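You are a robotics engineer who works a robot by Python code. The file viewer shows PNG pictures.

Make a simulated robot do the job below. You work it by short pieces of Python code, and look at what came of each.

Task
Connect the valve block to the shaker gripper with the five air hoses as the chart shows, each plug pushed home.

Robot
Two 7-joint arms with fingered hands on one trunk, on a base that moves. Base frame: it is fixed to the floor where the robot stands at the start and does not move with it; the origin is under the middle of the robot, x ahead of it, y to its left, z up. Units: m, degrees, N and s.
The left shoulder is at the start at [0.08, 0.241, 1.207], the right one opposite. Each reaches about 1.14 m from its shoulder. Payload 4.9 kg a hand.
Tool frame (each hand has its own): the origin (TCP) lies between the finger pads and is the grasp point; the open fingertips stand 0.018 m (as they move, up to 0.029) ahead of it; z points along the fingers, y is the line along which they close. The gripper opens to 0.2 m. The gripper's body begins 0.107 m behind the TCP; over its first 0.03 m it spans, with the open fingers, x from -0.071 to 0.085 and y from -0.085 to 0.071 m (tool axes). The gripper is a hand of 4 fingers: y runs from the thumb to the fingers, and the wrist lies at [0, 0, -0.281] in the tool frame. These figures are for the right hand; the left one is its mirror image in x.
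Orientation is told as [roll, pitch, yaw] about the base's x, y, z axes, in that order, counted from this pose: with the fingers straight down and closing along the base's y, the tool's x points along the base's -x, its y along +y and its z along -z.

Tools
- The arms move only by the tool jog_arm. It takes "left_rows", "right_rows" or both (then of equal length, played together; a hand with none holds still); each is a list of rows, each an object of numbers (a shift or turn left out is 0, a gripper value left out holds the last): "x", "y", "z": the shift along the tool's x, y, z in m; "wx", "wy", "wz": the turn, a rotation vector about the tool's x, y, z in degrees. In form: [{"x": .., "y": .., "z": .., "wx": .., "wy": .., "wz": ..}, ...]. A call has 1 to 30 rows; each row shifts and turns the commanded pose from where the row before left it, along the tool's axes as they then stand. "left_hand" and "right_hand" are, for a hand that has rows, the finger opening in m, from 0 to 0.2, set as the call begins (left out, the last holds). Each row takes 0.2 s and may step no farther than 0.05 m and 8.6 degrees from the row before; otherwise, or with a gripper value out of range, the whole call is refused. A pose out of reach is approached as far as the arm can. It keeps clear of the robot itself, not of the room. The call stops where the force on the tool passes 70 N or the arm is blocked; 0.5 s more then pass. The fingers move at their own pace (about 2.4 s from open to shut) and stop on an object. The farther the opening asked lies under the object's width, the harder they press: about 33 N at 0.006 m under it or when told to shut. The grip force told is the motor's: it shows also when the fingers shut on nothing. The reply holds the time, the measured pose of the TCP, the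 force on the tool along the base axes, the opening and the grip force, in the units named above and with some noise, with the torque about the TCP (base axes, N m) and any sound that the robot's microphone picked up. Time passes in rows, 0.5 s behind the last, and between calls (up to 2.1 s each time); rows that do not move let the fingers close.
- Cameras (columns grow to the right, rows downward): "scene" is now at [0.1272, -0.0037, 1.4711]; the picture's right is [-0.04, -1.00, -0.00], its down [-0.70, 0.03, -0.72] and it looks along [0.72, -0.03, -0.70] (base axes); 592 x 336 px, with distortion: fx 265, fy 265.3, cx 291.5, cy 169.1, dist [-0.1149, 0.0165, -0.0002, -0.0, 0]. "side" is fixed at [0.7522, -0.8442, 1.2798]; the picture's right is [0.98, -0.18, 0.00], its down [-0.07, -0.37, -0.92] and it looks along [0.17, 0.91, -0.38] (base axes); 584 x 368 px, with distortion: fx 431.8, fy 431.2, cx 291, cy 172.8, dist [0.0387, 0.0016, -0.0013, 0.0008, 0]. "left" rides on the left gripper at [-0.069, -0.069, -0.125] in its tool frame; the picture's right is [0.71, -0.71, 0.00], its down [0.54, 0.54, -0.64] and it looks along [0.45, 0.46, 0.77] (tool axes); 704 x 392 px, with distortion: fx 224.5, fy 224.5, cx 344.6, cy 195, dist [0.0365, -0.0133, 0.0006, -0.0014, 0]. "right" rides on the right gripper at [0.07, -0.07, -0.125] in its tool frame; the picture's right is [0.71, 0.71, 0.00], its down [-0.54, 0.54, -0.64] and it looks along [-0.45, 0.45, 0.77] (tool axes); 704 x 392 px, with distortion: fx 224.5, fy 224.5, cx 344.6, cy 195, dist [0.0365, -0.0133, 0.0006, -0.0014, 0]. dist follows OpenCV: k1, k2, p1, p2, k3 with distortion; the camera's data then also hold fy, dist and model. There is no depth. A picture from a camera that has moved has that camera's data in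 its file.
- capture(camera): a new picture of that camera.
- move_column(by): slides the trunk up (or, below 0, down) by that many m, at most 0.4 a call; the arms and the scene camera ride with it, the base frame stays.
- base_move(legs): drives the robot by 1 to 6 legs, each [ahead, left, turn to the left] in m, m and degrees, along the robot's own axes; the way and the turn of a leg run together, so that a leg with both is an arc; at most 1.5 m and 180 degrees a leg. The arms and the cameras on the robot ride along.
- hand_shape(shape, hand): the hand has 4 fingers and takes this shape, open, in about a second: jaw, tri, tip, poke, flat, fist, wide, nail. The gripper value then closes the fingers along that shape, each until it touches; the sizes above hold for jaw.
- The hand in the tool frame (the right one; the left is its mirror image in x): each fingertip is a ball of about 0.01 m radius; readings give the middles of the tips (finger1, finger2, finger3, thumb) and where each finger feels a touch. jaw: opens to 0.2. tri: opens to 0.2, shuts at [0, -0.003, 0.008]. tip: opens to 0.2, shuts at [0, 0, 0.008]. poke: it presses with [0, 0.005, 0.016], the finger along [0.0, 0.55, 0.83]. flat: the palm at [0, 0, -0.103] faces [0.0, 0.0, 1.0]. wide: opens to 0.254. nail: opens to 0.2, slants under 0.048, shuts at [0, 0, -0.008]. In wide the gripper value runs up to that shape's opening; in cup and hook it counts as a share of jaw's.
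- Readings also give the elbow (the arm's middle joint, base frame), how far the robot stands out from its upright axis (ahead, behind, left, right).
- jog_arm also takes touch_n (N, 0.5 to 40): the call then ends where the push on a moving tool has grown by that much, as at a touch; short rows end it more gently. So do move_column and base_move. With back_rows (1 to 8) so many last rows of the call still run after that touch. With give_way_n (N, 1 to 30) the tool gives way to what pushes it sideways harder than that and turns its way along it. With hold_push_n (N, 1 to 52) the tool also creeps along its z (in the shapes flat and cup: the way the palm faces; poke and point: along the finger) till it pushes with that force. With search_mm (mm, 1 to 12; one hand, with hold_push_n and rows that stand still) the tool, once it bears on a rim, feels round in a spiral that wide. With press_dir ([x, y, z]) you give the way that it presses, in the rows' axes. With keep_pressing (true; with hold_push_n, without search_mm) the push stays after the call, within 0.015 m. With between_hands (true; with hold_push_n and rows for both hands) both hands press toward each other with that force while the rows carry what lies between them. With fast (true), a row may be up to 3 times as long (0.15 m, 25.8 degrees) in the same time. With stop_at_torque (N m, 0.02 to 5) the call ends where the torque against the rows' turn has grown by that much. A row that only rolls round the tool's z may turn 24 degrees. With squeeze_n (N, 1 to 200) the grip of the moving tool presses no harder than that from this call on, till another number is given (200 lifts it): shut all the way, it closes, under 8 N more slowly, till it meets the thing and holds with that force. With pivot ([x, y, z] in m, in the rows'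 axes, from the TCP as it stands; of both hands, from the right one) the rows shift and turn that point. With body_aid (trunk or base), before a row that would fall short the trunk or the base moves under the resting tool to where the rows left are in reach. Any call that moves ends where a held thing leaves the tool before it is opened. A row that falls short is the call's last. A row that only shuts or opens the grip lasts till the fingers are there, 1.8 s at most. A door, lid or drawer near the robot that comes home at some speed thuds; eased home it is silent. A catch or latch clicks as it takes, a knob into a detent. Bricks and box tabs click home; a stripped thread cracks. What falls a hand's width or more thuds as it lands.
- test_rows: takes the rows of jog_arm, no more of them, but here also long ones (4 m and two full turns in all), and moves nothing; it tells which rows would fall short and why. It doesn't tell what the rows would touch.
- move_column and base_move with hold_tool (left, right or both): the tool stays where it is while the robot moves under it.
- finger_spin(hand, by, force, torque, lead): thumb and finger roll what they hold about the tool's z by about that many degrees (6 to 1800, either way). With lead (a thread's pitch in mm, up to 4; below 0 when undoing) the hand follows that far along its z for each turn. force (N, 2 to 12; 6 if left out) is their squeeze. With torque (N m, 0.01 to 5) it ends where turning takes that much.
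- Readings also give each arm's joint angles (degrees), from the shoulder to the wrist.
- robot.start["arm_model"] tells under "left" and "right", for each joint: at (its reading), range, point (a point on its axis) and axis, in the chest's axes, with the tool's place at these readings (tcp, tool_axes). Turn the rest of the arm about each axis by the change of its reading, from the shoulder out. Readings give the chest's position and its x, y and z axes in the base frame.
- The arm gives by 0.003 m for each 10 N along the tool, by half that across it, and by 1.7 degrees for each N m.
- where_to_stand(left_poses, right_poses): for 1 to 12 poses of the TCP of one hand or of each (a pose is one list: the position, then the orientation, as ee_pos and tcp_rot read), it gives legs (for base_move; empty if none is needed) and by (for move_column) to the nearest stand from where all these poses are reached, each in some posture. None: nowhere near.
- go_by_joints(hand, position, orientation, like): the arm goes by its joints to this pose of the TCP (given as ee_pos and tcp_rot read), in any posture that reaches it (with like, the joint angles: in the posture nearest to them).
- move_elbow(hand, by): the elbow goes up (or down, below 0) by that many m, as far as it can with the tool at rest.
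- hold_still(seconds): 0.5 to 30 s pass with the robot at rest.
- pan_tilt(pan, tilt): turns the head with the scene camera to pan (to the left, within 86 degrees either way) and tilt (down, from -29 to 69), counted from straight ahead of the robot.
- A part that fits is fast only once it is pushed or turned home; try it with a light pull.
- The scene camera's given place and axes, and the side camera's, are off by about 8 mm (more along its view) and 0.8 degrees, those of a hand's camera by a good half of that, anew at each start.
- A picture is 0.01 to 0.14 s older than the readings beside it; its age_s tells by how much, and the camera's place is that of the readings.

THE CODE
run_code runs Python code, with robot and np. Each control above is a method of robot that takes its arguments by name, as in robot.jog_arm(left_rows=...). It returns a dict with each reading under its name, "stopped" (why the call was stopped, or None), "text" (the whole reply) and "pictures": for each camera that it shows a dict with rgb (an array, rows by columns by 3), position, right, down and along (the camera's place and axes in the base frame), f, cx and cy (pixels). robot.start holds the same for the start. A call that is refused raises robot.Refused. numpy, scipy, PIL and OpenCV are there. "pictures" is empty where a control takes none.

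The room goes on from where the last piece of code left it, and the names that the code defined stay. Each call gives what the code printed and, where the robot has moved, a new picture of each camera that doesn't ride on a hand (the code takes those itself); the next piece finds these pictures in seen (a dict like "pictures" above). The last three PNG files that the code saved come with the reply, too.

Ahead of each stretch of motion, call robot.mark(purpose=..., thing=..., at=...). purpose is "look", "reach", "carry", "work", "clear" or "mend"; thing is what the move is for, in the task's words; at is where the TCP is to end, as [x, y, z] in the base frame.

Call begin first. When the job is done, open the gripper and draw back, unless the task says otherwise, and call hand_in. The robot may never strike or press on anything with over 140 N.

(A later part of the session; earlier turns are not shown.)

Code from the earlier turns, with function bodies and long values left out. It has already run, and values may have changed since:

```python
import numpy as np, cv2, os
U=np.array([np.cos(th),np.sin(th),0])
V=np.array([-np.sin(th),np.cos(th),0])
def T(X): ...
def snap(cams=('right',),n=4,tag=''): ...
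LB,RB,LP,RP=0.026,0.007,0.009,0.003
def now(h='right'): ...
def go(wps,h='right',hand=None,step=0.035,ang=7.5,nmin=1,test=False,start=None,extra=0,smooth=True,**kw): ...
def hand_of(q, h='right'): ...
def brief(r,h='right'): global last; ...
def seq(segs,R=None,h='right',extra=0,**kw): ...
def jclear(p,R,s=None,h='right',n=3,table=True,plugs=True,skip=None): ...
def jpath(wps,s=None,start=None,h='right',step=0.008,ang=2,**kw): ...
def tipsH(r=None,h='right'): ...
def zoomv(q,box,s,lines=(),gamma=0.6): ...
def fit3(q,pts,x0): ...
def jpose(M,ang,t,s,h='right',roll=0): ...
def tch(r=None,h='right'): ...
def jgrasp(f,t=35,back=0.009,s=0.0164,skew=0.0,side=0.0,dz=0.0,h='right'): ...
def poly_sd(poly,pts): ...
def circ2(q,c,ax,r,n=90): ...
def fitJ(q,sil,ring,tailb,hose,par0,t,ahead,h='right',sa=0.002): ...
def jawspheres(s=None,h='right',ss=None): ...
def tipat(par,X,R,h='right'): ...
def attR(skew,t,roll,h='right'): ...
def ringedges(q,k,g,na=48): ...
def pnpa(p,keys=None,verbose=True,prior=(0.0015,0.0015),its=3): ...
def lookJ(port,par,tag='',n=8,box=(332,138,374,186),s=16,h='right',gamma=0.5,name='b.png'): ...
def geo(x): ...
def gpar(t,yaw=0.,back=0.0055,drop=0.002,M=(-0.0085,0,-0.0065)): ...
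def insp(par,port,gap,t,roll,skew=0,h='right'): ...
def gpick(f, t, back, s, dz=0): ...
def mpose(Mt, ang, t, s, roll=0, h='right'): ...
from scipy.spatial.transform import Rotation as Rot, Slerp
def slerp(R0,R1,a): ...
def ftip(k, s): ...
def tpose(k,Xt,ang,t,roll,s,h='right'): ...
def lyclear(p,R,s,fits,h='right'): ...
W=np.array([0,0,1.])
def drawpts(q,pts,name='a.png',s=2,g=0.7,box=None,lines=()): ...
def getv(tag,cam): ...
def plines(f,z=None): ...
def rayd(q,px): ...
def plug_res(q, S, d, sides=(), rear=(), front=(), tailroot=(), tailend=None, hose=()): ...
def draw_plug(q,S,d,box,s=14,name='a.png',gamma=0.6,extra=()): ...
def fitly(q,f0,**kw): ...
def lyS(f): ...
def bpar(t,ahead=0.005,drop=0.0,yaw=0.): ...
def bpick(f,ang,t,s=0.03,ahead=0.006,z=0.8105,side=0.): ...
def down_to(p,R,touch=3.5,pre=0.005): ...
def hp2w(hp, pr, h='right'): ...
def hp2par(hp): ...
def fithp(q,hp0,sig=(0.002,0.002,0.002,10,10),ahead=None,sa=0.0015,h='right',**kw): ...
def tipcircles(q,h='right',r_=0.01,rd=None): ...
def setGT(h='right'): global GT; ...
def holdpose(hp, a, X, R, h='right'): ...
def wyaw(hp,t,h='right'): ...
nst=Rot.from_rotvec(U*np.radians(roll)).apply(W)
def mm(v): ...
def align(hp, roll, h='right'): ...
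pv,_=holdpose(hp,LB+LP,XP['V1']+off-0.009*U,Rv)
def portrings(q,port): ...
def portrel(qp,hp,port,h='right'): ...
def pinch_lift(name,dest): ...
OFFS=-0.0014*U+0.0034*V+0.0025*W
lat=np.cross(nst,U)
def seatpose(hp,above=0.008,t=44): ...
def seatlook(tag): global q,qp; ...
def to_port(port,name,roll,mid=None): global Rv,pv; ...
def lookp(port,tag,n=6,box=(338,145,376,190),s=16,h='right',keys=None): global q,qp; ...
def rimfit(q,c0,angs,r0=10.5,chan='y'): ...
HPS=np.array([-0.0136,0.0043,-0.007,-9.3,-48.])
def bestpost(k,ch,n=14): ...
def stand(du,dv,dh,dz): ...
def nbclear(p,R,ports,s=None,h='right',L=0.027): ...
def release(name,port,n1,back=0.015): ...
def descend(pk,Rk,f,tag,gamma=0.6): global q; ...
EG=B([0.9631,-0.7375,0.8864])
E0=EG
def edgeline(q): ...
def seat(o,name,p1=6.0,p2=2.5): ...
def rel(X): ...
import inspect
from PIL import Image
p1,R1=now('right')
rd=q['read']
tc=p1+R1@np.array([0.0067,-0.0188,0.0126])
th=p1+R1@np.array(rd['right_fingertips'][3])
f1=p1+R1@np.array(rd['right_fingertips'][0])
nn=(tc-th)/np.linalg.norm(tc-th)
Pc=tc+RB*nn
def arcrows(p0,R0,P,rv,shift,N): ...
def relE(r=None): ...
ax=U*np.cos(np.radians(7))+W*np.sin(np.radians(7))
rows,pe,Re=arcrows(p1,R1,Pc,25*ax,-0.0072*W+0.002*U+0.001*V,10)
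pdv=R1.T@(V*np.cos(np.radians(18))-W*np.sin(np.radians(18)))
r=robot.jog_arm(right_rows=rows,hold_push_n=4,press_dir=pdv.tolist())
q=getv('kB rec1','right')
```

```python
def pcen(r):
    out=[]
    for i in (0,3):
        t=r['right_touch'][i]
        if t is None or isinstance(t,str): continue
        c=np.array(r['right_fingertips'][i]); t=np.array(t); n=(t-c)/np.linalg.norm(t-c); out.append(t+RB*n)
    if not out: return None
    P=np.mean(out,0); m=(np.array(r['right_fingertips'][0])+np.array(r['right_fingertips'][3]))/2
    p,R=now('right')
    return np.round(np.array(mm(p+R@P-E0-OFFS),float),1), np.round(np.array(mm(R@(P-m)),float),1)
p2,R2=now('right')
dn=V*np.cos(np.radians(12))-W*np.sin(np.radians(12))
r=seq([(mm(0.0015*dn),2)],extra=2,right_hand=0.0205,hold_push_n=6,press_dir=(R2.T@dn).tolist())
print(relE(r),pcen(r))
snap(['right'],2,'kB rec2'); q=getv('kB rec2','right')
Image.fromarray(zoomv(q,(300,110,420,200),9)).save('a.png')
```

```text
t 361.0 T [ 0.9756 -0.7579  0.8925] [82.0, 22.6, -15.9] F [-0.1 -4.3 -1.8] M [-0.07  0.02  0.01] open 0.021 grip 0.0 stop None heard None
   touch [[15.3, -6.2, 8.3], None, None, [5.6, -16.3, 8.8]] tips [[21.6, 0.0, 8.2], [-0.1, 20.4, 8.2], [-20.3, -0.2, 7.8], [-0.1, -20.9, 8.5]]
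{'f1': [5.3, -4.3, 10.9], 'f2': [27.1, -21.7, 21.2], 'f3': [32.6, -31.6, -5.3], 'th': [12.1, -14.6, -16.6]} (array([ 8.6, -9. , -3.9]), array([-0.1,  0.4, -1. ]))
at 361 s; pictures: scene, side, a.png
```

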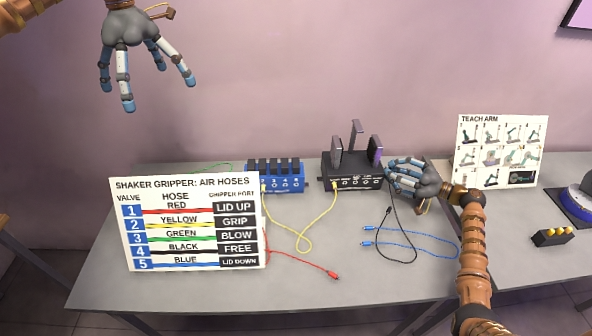

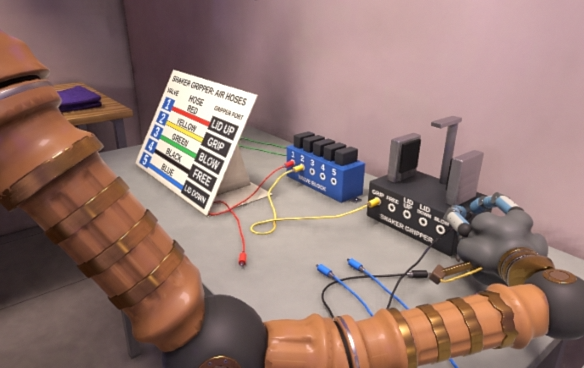

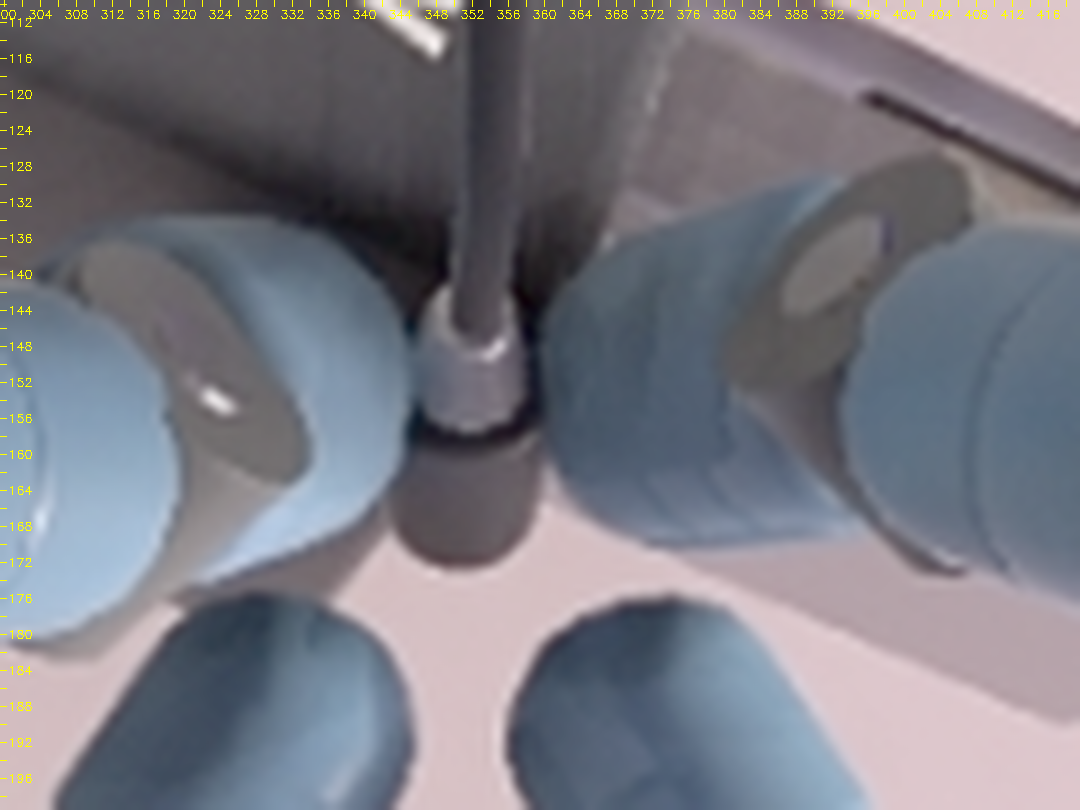

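```python
p2,R2=now('right')
Pc2=p2+R2@np.array([0.01045,-0.01125,0.00855])
robot.mark(purpose='mend',thing='black hose plug, brought back onto the gripper base edge',at=(p2+0.012*W).tolist())
ra,pa,Ra=arcrows(p2,R2,Pc2,-10*ax,0.0042*W-0.0005*V,2)
rb,pb,Rb=arcrows(pa,Ra,Pc2+0.0042*W-0.0005*V,-15*ax,0.0045*W+0.0020*V,3)
dn=V*np.cos(np.radians(18))-W*np.sin(np.radians(18))
r=robot.jog_arm(right_rows=[dict(x=0.0)]+ra+rb,right_hand=0.016,squeeze_n=14,hold_push_n=3,press_dir=(R2.T@dn).tolist())
brief(r,'right'); print(relE(r),pcen(r), 'F',np.round(T(np.array(r['right_force'])),1))
snap(['right'],2,'kB rec3'); q=getv('kB rec3','right')
Image.fromarray(zoomv(q,(300,110,420,200),9)).save('a.png')
```

```text
t 362.9 T [ 0.9747 -0.7463  0.9055] [65.1, 4.3, -23.0] F [0.4 0.7 0.7] M [ 0.02 -0.    0.01] open 0.0206 grip 9.7 stop None heard None
   touch [[12.1, 1.1, 6.8], None, None, [4.3, -11.4, 7.0]] tips [[17.2, 5.7, 6.1], [1.2, 10.0, 2.5], [-9.8, -1.5, 2.4], [0.6, -16.8, 6.1]]
{'f1': [7.2, 5.4, 21.1], 'f2': [16.3, -8.3, 25.3], 'f3': [18.8, -19.3, 14.1], 'th': [9.2, -12.3, -0.5]} (array([10.5, -3.3, 10.4]), array([2.3, 0.1, 0.1])) F [0.4 0.7 0.7]
at 363 s; pictures: scene, side, a.png
```

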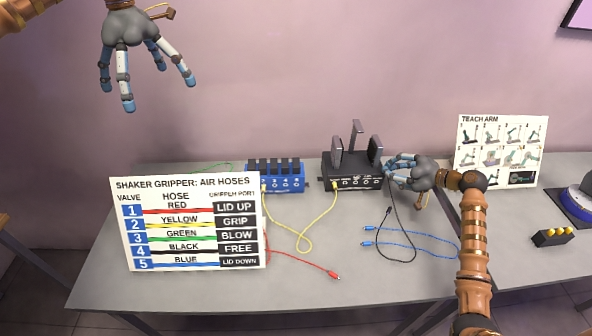

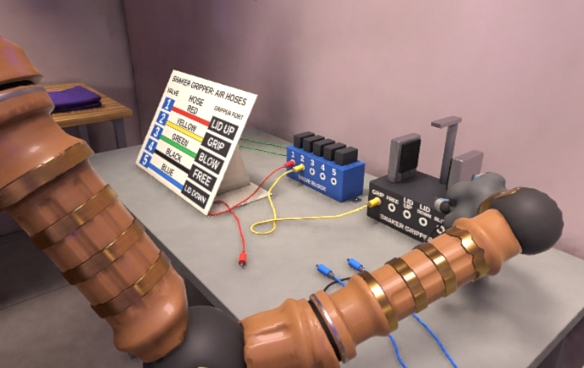

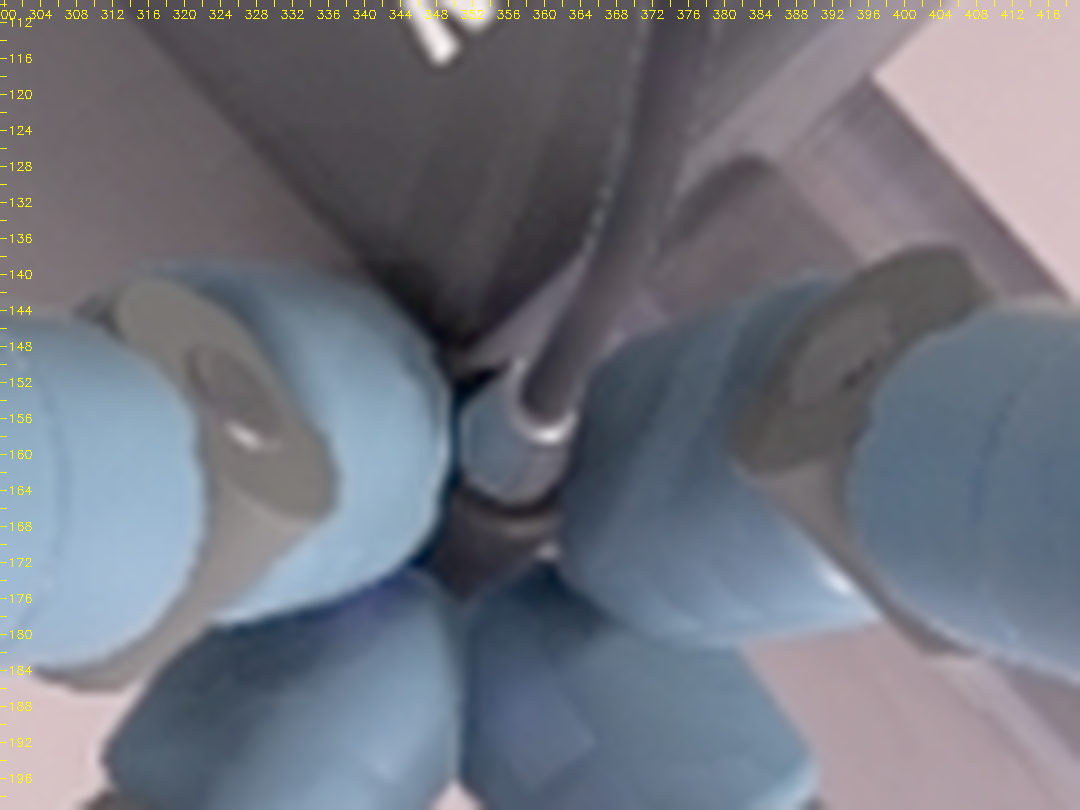

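```python
qp=pnpa(q)[0]
setGT()
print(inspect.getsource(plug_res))
hp=fithp(q,HPS.copy(),ahead=0.004,rear=[(356.5,167.2),(352.5,166),(360.5,166.2),(353,151.5)],tailroot=[(350.6,159),(356.5,165.5),(352.5,164)],tailend=[(357,153),(360.5,159),(363.5,156)])
print(hp)
```

```text
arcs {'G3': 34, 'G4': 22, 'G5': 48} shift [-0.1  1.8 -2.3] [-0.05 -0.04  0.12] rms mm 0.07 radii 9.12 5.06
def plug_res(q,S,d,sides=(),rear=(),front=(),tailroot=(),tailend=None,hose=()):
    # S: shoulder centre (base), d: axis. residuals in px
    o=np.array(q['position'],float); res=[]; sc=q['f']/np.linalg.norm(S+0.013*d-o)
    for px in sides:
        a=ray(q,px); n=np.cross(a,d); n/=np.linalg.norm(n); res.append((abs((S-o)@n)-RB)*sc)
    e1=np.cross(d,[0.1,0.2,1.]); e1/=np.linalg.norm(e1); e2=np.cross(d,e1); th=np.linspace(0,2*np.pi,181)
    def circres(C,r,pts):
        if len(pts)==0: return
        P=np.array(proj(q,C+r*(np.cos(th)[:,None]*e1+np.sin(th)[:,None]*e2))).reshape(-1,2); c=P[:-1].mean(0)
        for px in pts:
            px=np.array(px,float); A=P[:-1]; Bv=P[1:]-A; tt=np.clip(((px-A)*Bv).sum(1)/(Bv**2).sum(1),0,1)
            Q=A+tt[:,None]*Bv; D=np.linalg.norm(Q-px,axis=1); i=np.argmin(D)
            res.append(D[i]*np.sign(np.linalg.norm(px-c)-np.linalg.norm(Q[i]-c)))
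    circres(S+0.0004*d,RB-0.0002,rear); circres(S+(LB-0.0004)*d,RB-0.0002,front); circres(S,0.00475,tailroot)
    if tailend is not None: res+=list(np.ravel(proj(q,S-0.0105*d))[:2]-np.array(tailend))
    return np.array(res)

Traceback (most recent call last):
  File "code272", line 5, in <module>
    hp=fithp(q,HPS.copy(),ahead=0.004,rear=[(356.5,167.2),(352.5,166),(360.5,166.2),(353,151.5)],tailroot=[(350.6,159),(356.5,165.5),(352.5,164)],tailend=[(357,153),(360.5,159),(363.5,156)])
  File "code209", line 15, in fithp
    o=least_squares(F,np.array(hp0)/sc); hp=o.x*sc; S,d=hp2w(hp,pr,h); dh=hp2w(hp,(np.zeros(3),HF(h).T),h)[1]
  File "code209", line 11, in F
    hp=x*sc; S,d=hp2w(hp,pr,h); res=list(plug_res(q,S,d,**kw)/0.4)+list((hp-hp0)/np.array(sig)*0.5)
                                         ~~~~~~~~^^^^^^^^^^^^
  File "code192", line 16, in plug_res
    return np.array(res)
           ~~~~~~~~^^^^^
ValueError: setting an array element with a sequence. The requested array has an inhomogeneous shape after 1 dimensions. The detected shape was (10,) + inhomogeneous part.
at 363 s; pictures: none, as the robot has not moved
```

```python
hp=fithp(q,HPS.copy(),ahead=0.004,rear=[(356.5,167.4),(352.5,166.2),(360.5,166.4),(353,151.3)],tailroot=[(350.6,159),(356.5,165.5),(352.5,164)],tailend=(360.0,154.2))
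print(hp,HPS)
S,d=hp2w(hp,hand_of(qp,'right')); P=S+0.004*d
print('pinch u %.4f above %.4f lateral %.4f'%(T(P)[0],(P-E0)@nst-RB,(P-E0)@lat), T(d), d@nst, d@lat)
draw_plug(qp,S,d,(325,125,385,190),s=14,extra=edgeline(qp))
```

```text
hp [-15.    3.8  -9.2  -7.2 -43. ] sd [0.8 0.2 1.2 2.6 1.8] | pinch ahead of shoulder 1.4, axis below tip line 5.6 | world yaw 2.7 pitch 4.3 rms 0.73
[ -0.015    0.0038  -0.0092  -7.2455 -43.0005] [ -0.0136   0.0043  -0.007   -9.3    -48.    ]
pinch u 0.9741 above -0.0026 lateral 0.0055 [0.9962 0.0507 0.0712] 0.014458343098620907 0.0861631220071168
at 363 s; pictures: a.png
```

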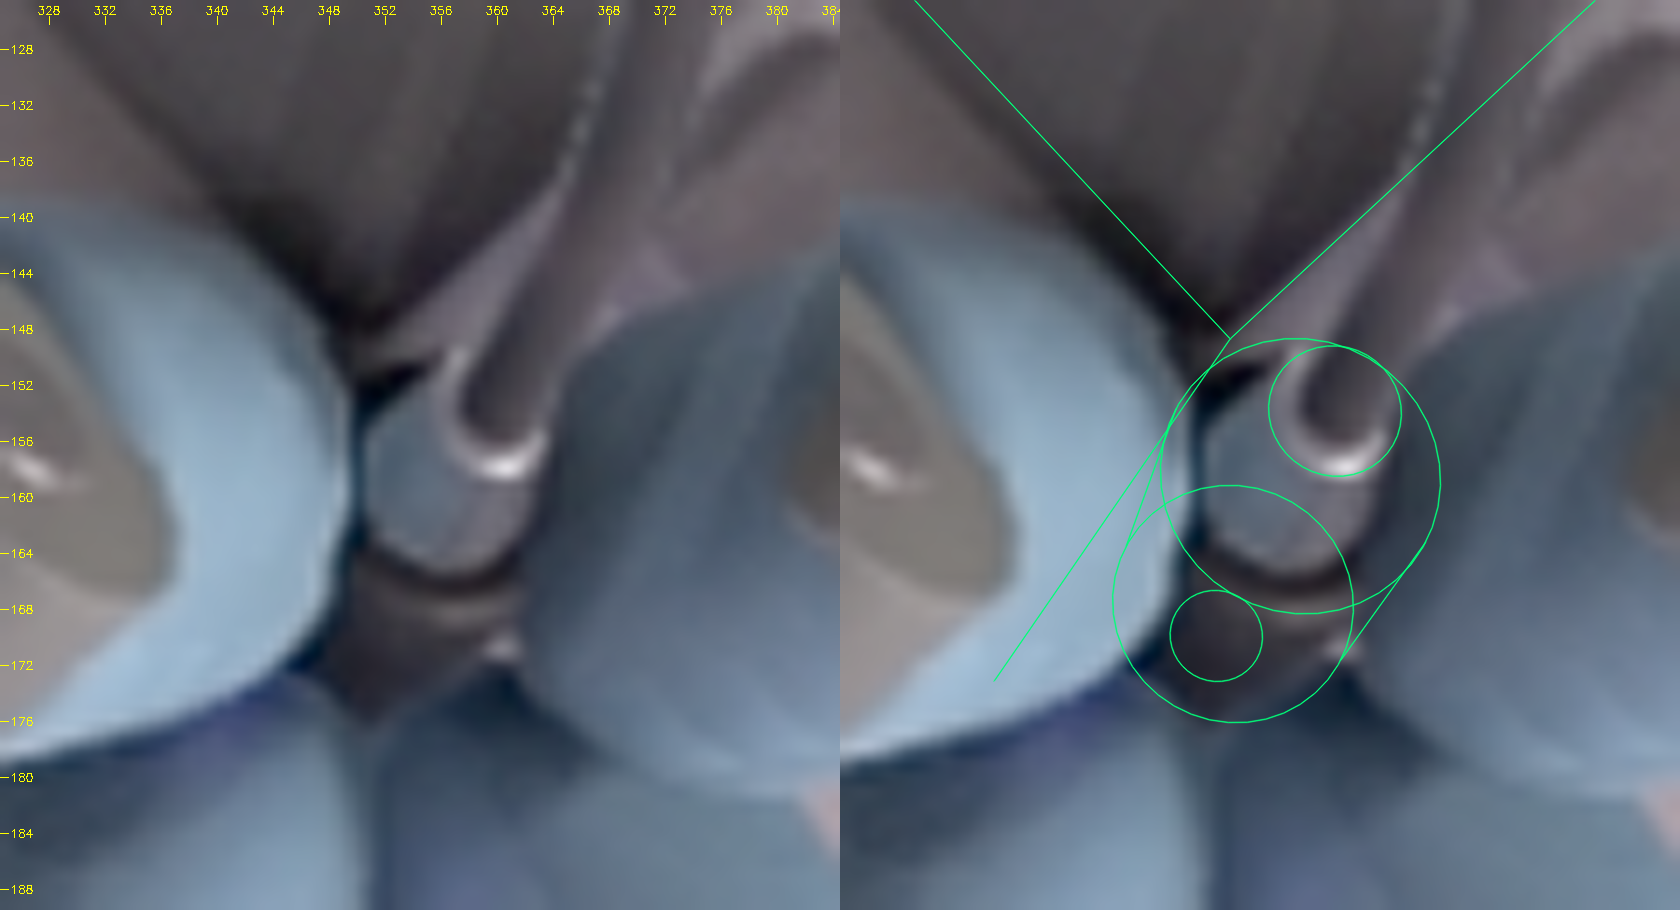

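```python
robot.mark(purpose='work',thing='black hose plug, pressed deeper between the fingertips on the block edge',at=(now('right')[0]-0.005*lat).tolist())
r=seq([(mm(0.0028*nst-0.002*lat),1),(mm(0.0002*nst-0.003*lat),1),(mm(-0.0034*nst+0.001*U),2)],touch_n=14)
print(np.round(tipsH(),1).tolist(),tch(),'Fn %.1f'%np.dot(r['right_force'],nst))
if np.dot(r['right_force'],nst)>2:
    r=seq([(mm(-0.0015*nst+0.002*U),3)],squeeze_n=3,touch_n=16)
    print(np.round(tipsH(),1).tolist(),tch(),'Fn %.1f'%np.dot(r['right_force'],nst))
snap(['right'],2,'kB rec4'); q=getv('kB rec4','right')
Image.fromarray(zoomv(q,(325,125,385,190),14)).save('a.png')
```

```text
t 364.2 T [ 0.9761 -0.7516  0.901 ] [65.2, 4.3, -23.0] F [ 0.7 -2.8  1.9] M [ 0.   -0.01  0.01] open 0.0196 grip 10.2 stop None heard None
   touch [[13.2, -1.3, 6.4], None, None, [3.7, -10.9, 6.9]] tips [[16.0, 6.1, 5.2], [-0.3, 11.8, 4.1], [-11.7, -1.2, 4.2], [0.7, -16.6, 7.0]]
[[-7.0, 15.6, -5.2], [8.6, 8.1, -4.1], [7.4, -9.1, -4.2], [-12.2, -11.2, -7.0]] [[-10.3, 8.4, -6.4], None, None, [-10.3, -5.1, -6.9]] Fn 3.3
t 365.3 T [ 0.9767 -0.7506  0.9008] [65.1, 4.3, -22.9] F [-0.1 -3.9  2.5] M [0.02 0.01 0.04] open 0.0209 grip 3.9 stop None heard None
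   touch [[12.9, -1.2, 7.6], None, None, [4.2, -12.3, 7.3]] tips [[15.8, 5.4, 6.8], [0.4, 13.6, 5.0], [-14.1, -0.3, 4.7], [0.1, -18.9, 6.8]]
[[-7.4, 15.0, -6.8], [9.3, 9.9, -5.0], [9.8, -10.2, -4.7], [-13.4, -13.3, -6.8]] [[-10.0, 8.3, -7.6], None, None, [-11.7, -5.7, -7.3]] Fn 4.6
at 365 s; pictures: scene, side, a.png
```

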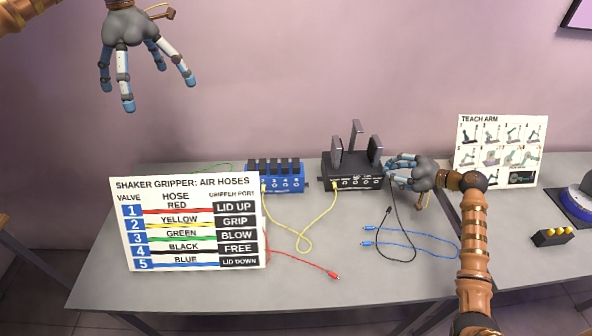

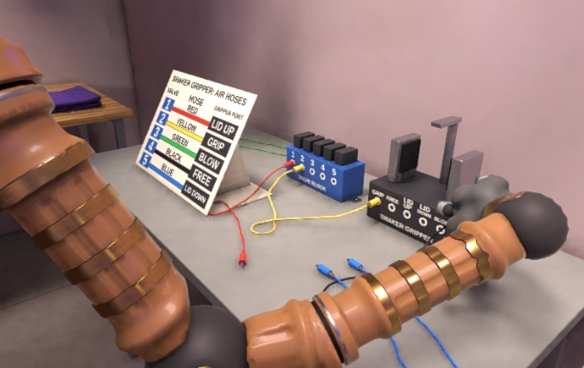

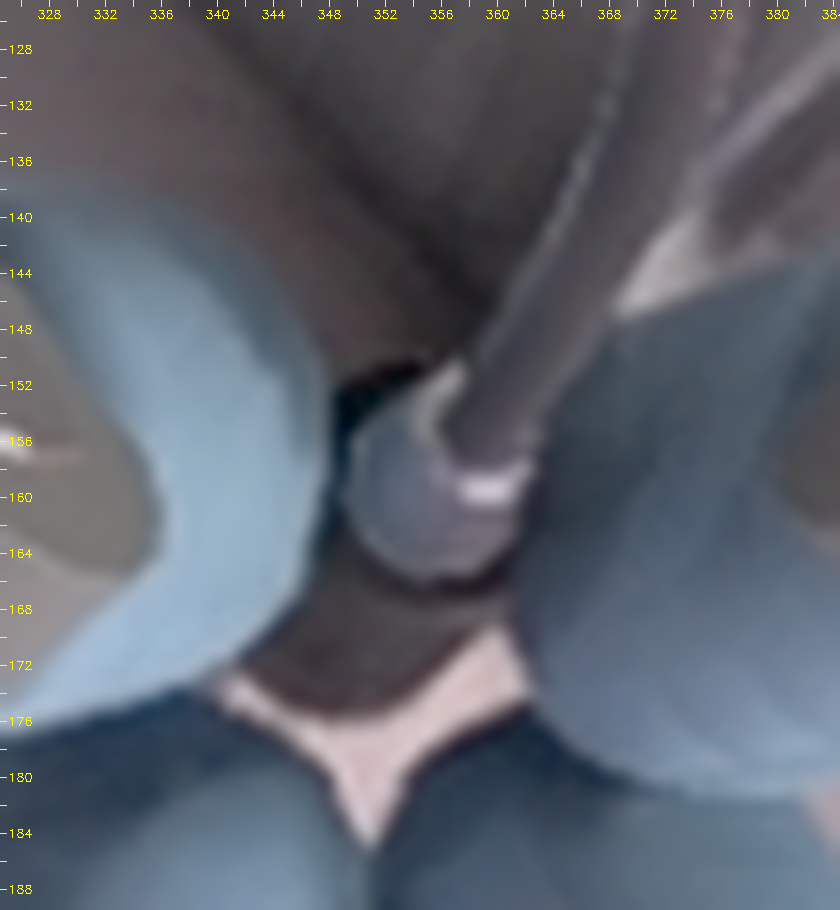

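```python
r=seq([(mm(-0.0023*nst+0.0008*U),3)],touch_n=16)
print(np.round(tipsH(),1).tolist(),tch(),'Fn %.1f'%np.dot(r['right_force'],nst))
snap(['right'],1,'kB rec5'); q5=getv('kB rec5','right')
r=seq([((0,0,0),3)],right_hand=0.008,squeeze_n=18)
print(np.round(tipsH(),1).tolist(),tch(),'Fn %.1f'%np.dot(r['right_force'],nst))
snap(['right'],2,'kB rec6'); q=getv('kB rec6','right')
Image.fromarray(np.hstack([zoomv(q5,(325,125,385,190),14),zoomv(q,(325,125,385,190),14)])).save('a.png')
```

```text
t 366.2 T [ 0.9794 -0.7516  0.8996] [65.1, 4.3, -23.0] F [-0.3 -3.7  0.6] M [-0.02  0.   -0.01] open 0.0196 grip 2.9 stop None heard None
   touch [[12.0, -1.9, 7.0], None, None, [3.4, -13.4, 8.0]] tips [[15.9, 4.0, 6.1], [-0.2, 15.5, 6.1], [-14.5, 0.0, 5.8], [0.2, -19.3, 8.5]]
[[-8.4, 14.1, -6.1], [11.1, 10.8, -6.1], [10.3, -10.3, -5.8], [-13.8, -13.5, -8.5]] [[-9.8, 7.1, -7.0], None, None, [-11.9, -7.1, -8.0]] Fn 3.0
t 367.1 T [ 0.9796 -0.7506  0.8993] [65.3, 4.1, -23.2] F [ 0.6 -4.6  0.5] M [ 0.   -0.04 -0.09] open 0.0198 grip 18.2 stop None heard None
   touch [[8.6, 3.2, 4.9], None, [-7.5, 2.2, 10.5], [3.2, -10.8, 6.7]] tips [[13.5, 5.7, 4.8], [-0.3, 8.2, 1.6], [-11.8, -1.0, 3.6], [-0.3, -17.7, 6.5]]
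[[-5.5, 13.6, -4.8], [6.0, 5.6, -1.6], [7.6, -9.1, -3.6], [-12.3, -12.7, -6.5]] [[-3.8, 8.3, -4.9], None, [6.9, -3.7, -10.5], [-9.9, -5.4, -6.7]] Fn 3.7
at 367 s; pictures: scene, side, a.png
```

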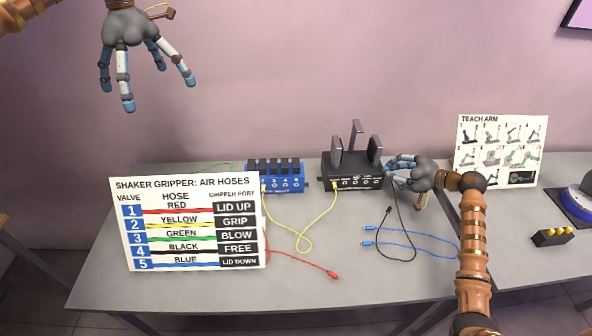

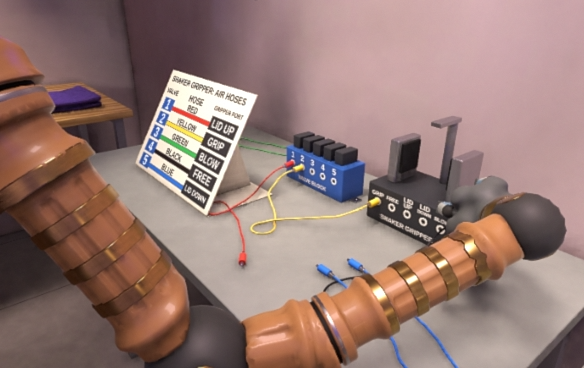

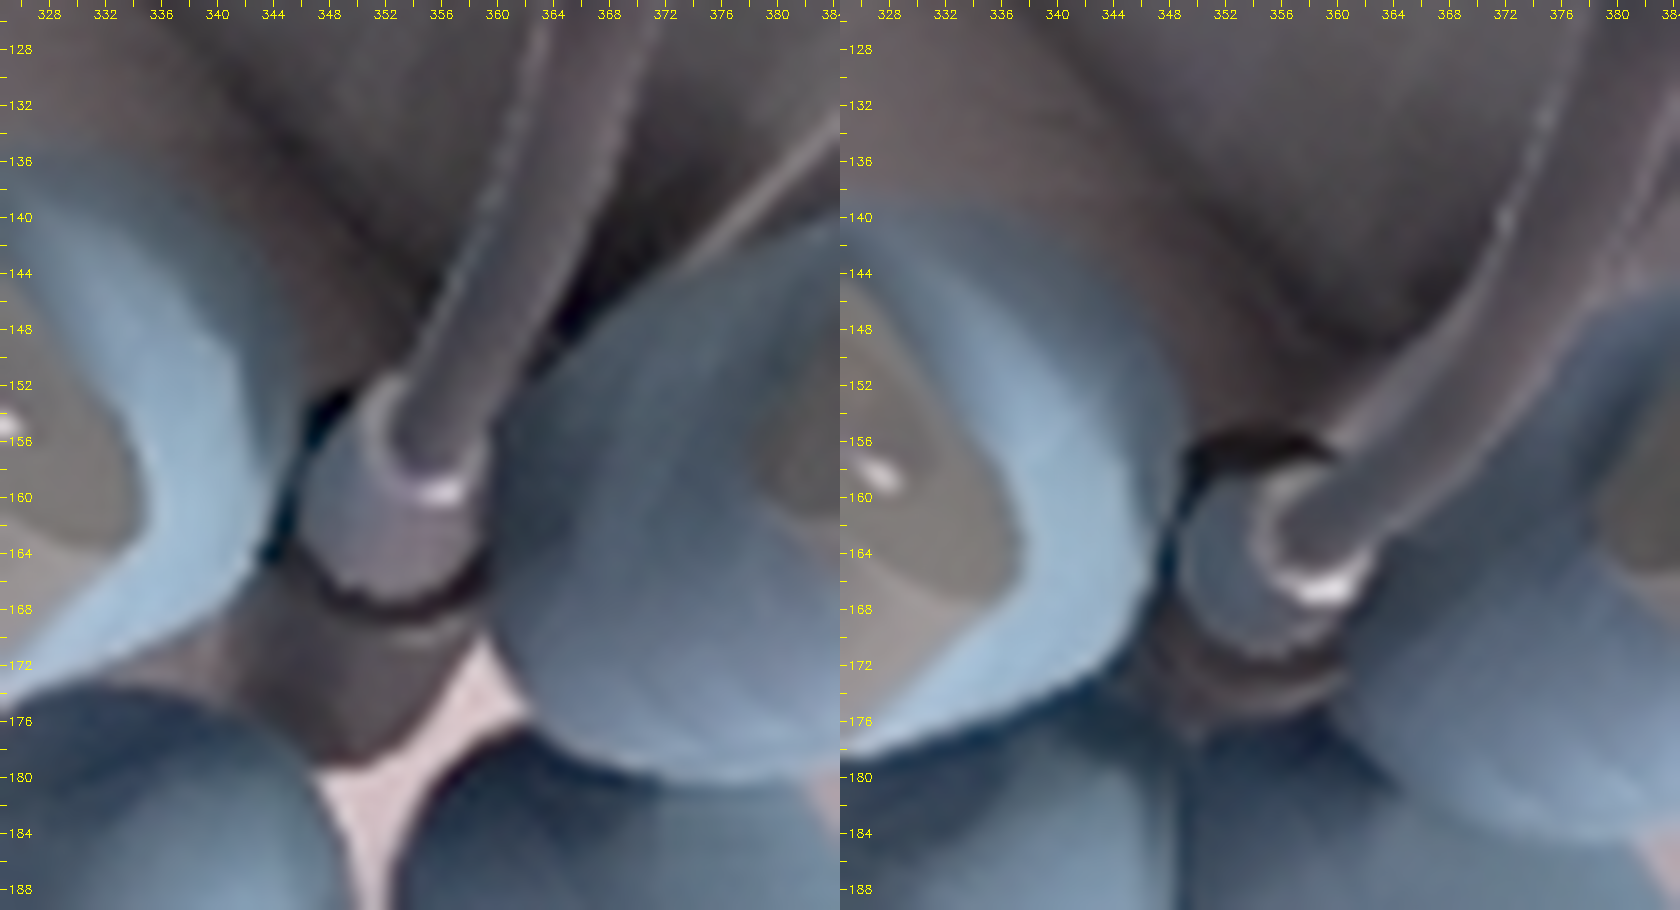

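```python
qp=pnpa(q)[0]; setGT()
hp=fithp(q,HPS.copy(),ahead=0.004,rear=[(355.5,173.6),(351,172),(359.5,172.6),(355,155.2),(350,157.3)],tailroot=[(348.8,164.5),(355.3,171.3),(351,169.6),(351,159.5)],tailend=(358.8,162.6))
S,d=hp2w(hp,hand_of(qp,'right'))
draw_plug(qp,S,d,(325,125,385,190),s=14,extra=edgeline(qp))
for roll in (45,35,25,15):
    print(roll); w=to_port('G2','black',roll)
    print(jclear(w[-1][0]+0.016*U,w[-1][1],None,n=4))
```

```text
arcs {'G3': 33, 'G4': 22, 'G5': 48} shift [-0.5  2.8 -2.6] [-0.03 -0.02  0.08] rms mm 0.10 radii 9.13 5.06
hp [-12.    2.7  -6.5 -11.5 -51.2] sd [0.7 0.2 1.1 2.8 1.6] | pinch ahead of shoulder 1.5, axis below tip line 2.9 | world yaw 6.9 pitch -2.9 rms 0.50
45
[ 0.9203 -0.5953  0.8567] [(5.1, 'table', 'LR0', 1.0), (6.3, 'base', 'LL2', 0.03), (22.0, 'plugG1', 'LL2', 1.0), (36.2, 'jawR', 'LL2', 0.03), (53.6, 'padR', 'LL2', 0.03)]
[(5.1, 'table', 'LR0'), (7.8, 'base', 'UR2'), (17.9, 'plugG1', 'LL2'), (58.6, 'jawL', 'UL2')]
35
[ 0.9203 -0.5938  0.8586] [(6.3, 'base', 'LL2', 0.03), (12.9, 'table', 'LR0', 1.0), (19.8, 'plugG1', 'LL2', 1.0), (36.3, 'jawR', 'LL2', 0.03), (53.7, 'padR', 'LL2', 0.03)]
[(7.8, 'base', 'UR2'), (12.9, 'table', 'LR0'), (15.5, 'plugG1', 'LL2'), (56.1, 'jawL', 'UL2')]
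25
[ 0.9203 -0.592   0.8601] [(6.3, 'base', 'LL2', 0.03), (17.6, 'plugG1', 'LL2', 1.0), (21.5, 'table', 'LR0', 1.0), (36.3, 'jawR', 'LL2', 0.03), (53.7, 'padR', 'LL2', 0.03)]
[(7.8, 'base', 'UR2'), (12.4, 'plugG1', 'LL2'), (21.5, 'table', 'LR0'), (53.8, 'jawL', 'UL2')]
15
[ 0.9203 -0.5899  0.8613] [(6.3, 'base', 'LL2', 0.03), (15.6, 'plugG1', 'LL2', 1.0), (30.3, 'table', 'LR1', 1.0), (36.4, 'jawR', 'LL2', 0.03), (53.7, 'padR', 'LL2', 0.03)]
[(7.8, 'base', 'UR2'), (9.7, 'plugG1', 'LL2'), (30.3, 'table', 'LR1'), (52.1, 'jawL', 'UL1')]
at 367 s; pictures: a.png
```

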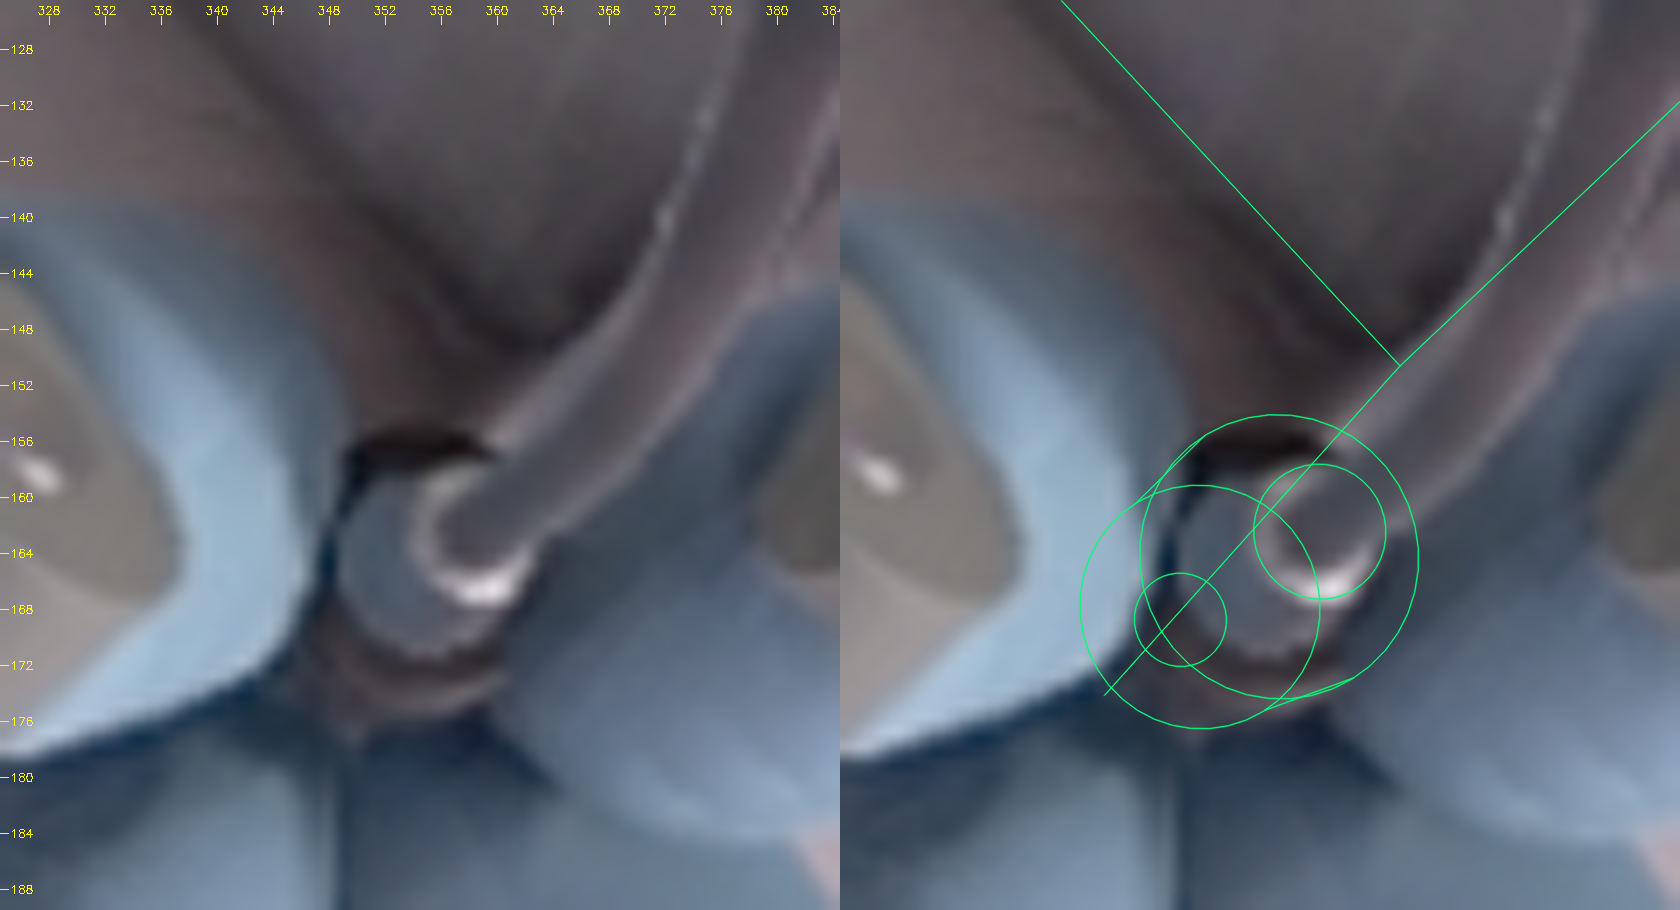

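```python
w=to_port('G2','black',30)
p1,R1=now('right')
w=[(p1+0.009*nst-0.004*U,R1),(w[0][0]+0.008*nst,R1)]+w[1:]
print(jpath(w,None))
go(w,test=True)
robot.mark(purpose='carry',thing='black hose plug to the FREE port',at=pv.tolist())
r=go(w,step=0.03,ang=6)
print(np.round(tipsH(),1).tolist(),tch())
e=lookp('G2','kB G2 a',n=3,box=(335,145,380,190),s=16)
```

```text
[ 0.9203 -0.5929  0.8594] [(6.3, 'base', 'LL2', 0.03), (17.1, 'table', 'LR0', 1.0), (18.7, 'plugG1', 'LL2', 1.0), (36.3, 'jawR', 'LL2', 0.03), (53.7, 'padR', 'LL2', 0.03)]
[(9.5, 'base', 'LR2', 0.03), (17.1, 'table', 'LR0', 1.0), (18.7, 'plugG1', 'LL2', 1.0), (31.5, 'jawR', 'LL2', 0.03), (50.2, 'padR', 'LL2', 0.03)]
8 every row is in reach
right fingertips at the last pose, as now bent (base frame): [[1.082, -0.067, 0.859], [1.094, -0.075, 0.865], [1.103, -0.084, 0.857], [1.092, -0.084, 0.84]]
t 369.6 stop None | T [ 0.9192 -0.5901  0.861 ] rpy [60.2, -9.1, -29.4] F [ 0.2 -0.   0.5] M [-0.04 -0.03 -0.06] open 0.0192 grip 13.1 q [49.7, 4.6, -38.5, 111.0, 38.7, -64.3, -47.7] elb [ 0.31 -0.63  0.87] {'right_touch': [[0.0107, 0.002, 0.0049], None, None, [0.0034, -0.0118, 0.0074]], "right joints allow a turn about the tool's z of": [220.0, -120.0]}
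 settled [ 0.9168 -0.5915  0.862 ] err [-3.6  1.4  2.6] [-0.06  0.12  0.16]
[[-6.9, 14.4, -4.4], [5.9, 5.3, -2.5], [4.5, -9.3, -3.6], [-12.9, -13.3, -7.3]] [[-6.2, 9.0, -4.9], None, None, [-10.7, -5.9, -7.4]]
arcs {'G3': 24} shift [-0.6  3.2 -3.7] [0.02 0.01 0.  ] rms mm 0.12 radii 9.06 5.15
tip rel port: depth -13.6 v 2.3 z 1.9 | yaw 0.4 pitch -0.4
at 370 s; pictures: scene, side, a.png
```

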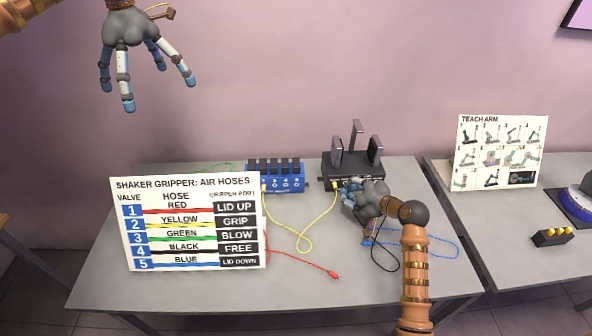

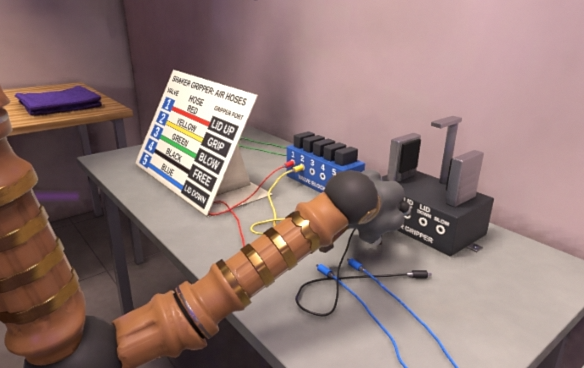

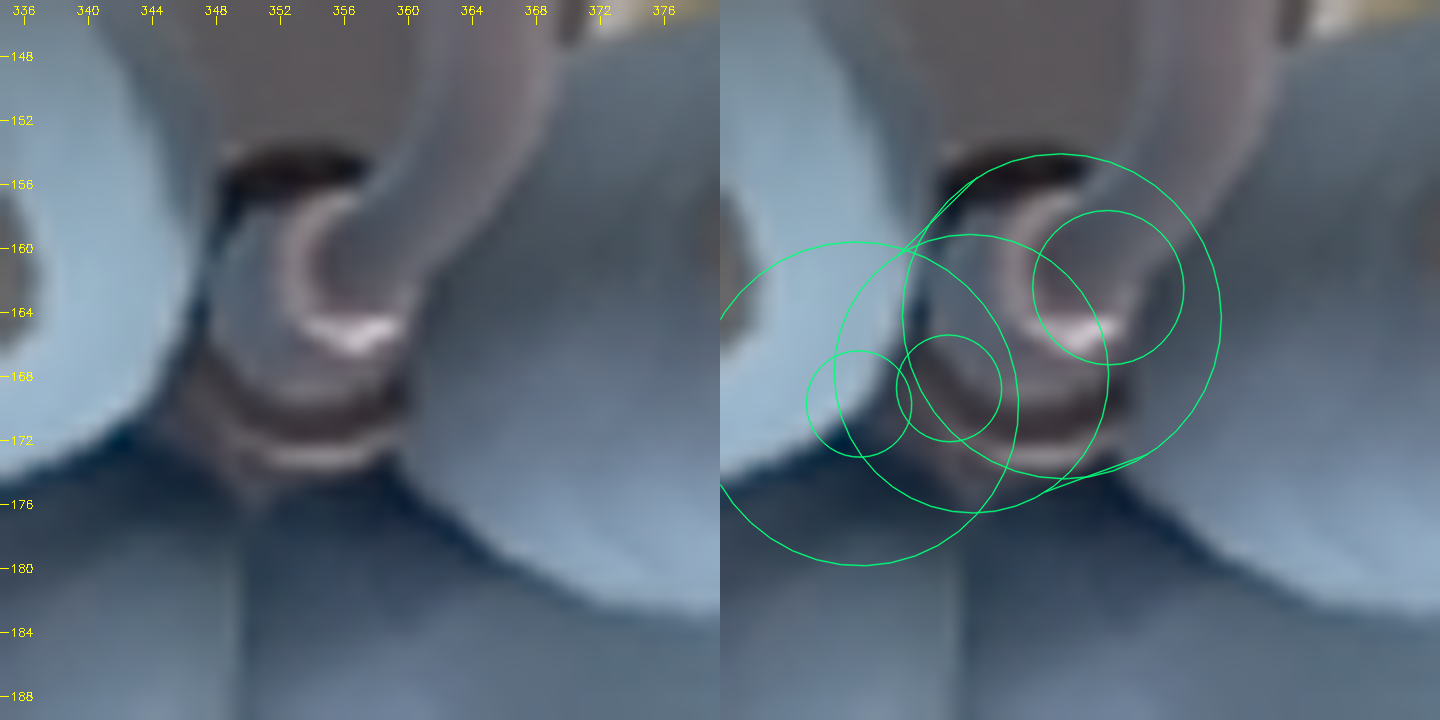

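```python
setGT()
hp=fithp(q,hp.copy(),ahead=0.003,rear=[(354,172.3),(349.5,170.8),(358.5,171.4),(353.5,153.4),(349,155.3)],tailroot=[(347.4,163),(353.8,169.8),(349.5,167.8),(349.7,158)],tailend=(356.7,161.2))
qp=pnpa(q,keys=['G3','G4','G5'])[0]
e=portrel(qp,hp,'G2','right')
draw_plug(qp,*hp2w(hp,hand_of(qp,'right'),'right'),(335,145,380,190),s=16,extra=portrings(qp,'G2'))
ex=[]
for k in ['G1','G2','G3','G4','G5']: ex+=list(portrings(qp,k))
Image.fromarray(zoomv(qp,(230,70,440,230),6,lines=ex)).save('b.png')
```

```text
hp [-13.    1.8  -6.7  -7.9 -52.2] sd [0.7 0.2 1.1 2.8 1.5] | pinch ahead of shoulder 1.3, axis below tip line 3.0 | world yaw 2.6 pitch 0.4 rms 0.34
arcs {'G3': 24} shift [-0.6  3.2 -3.7] [0.02 0.01 0.  ] rms mm 0.12 radii 9.06 5.15
tip rel port: depth -14.0 v 3.4 z 0.9 | yaw 2.8 pitch 0.1
at 370 s; pictures: a.png, b.png
```

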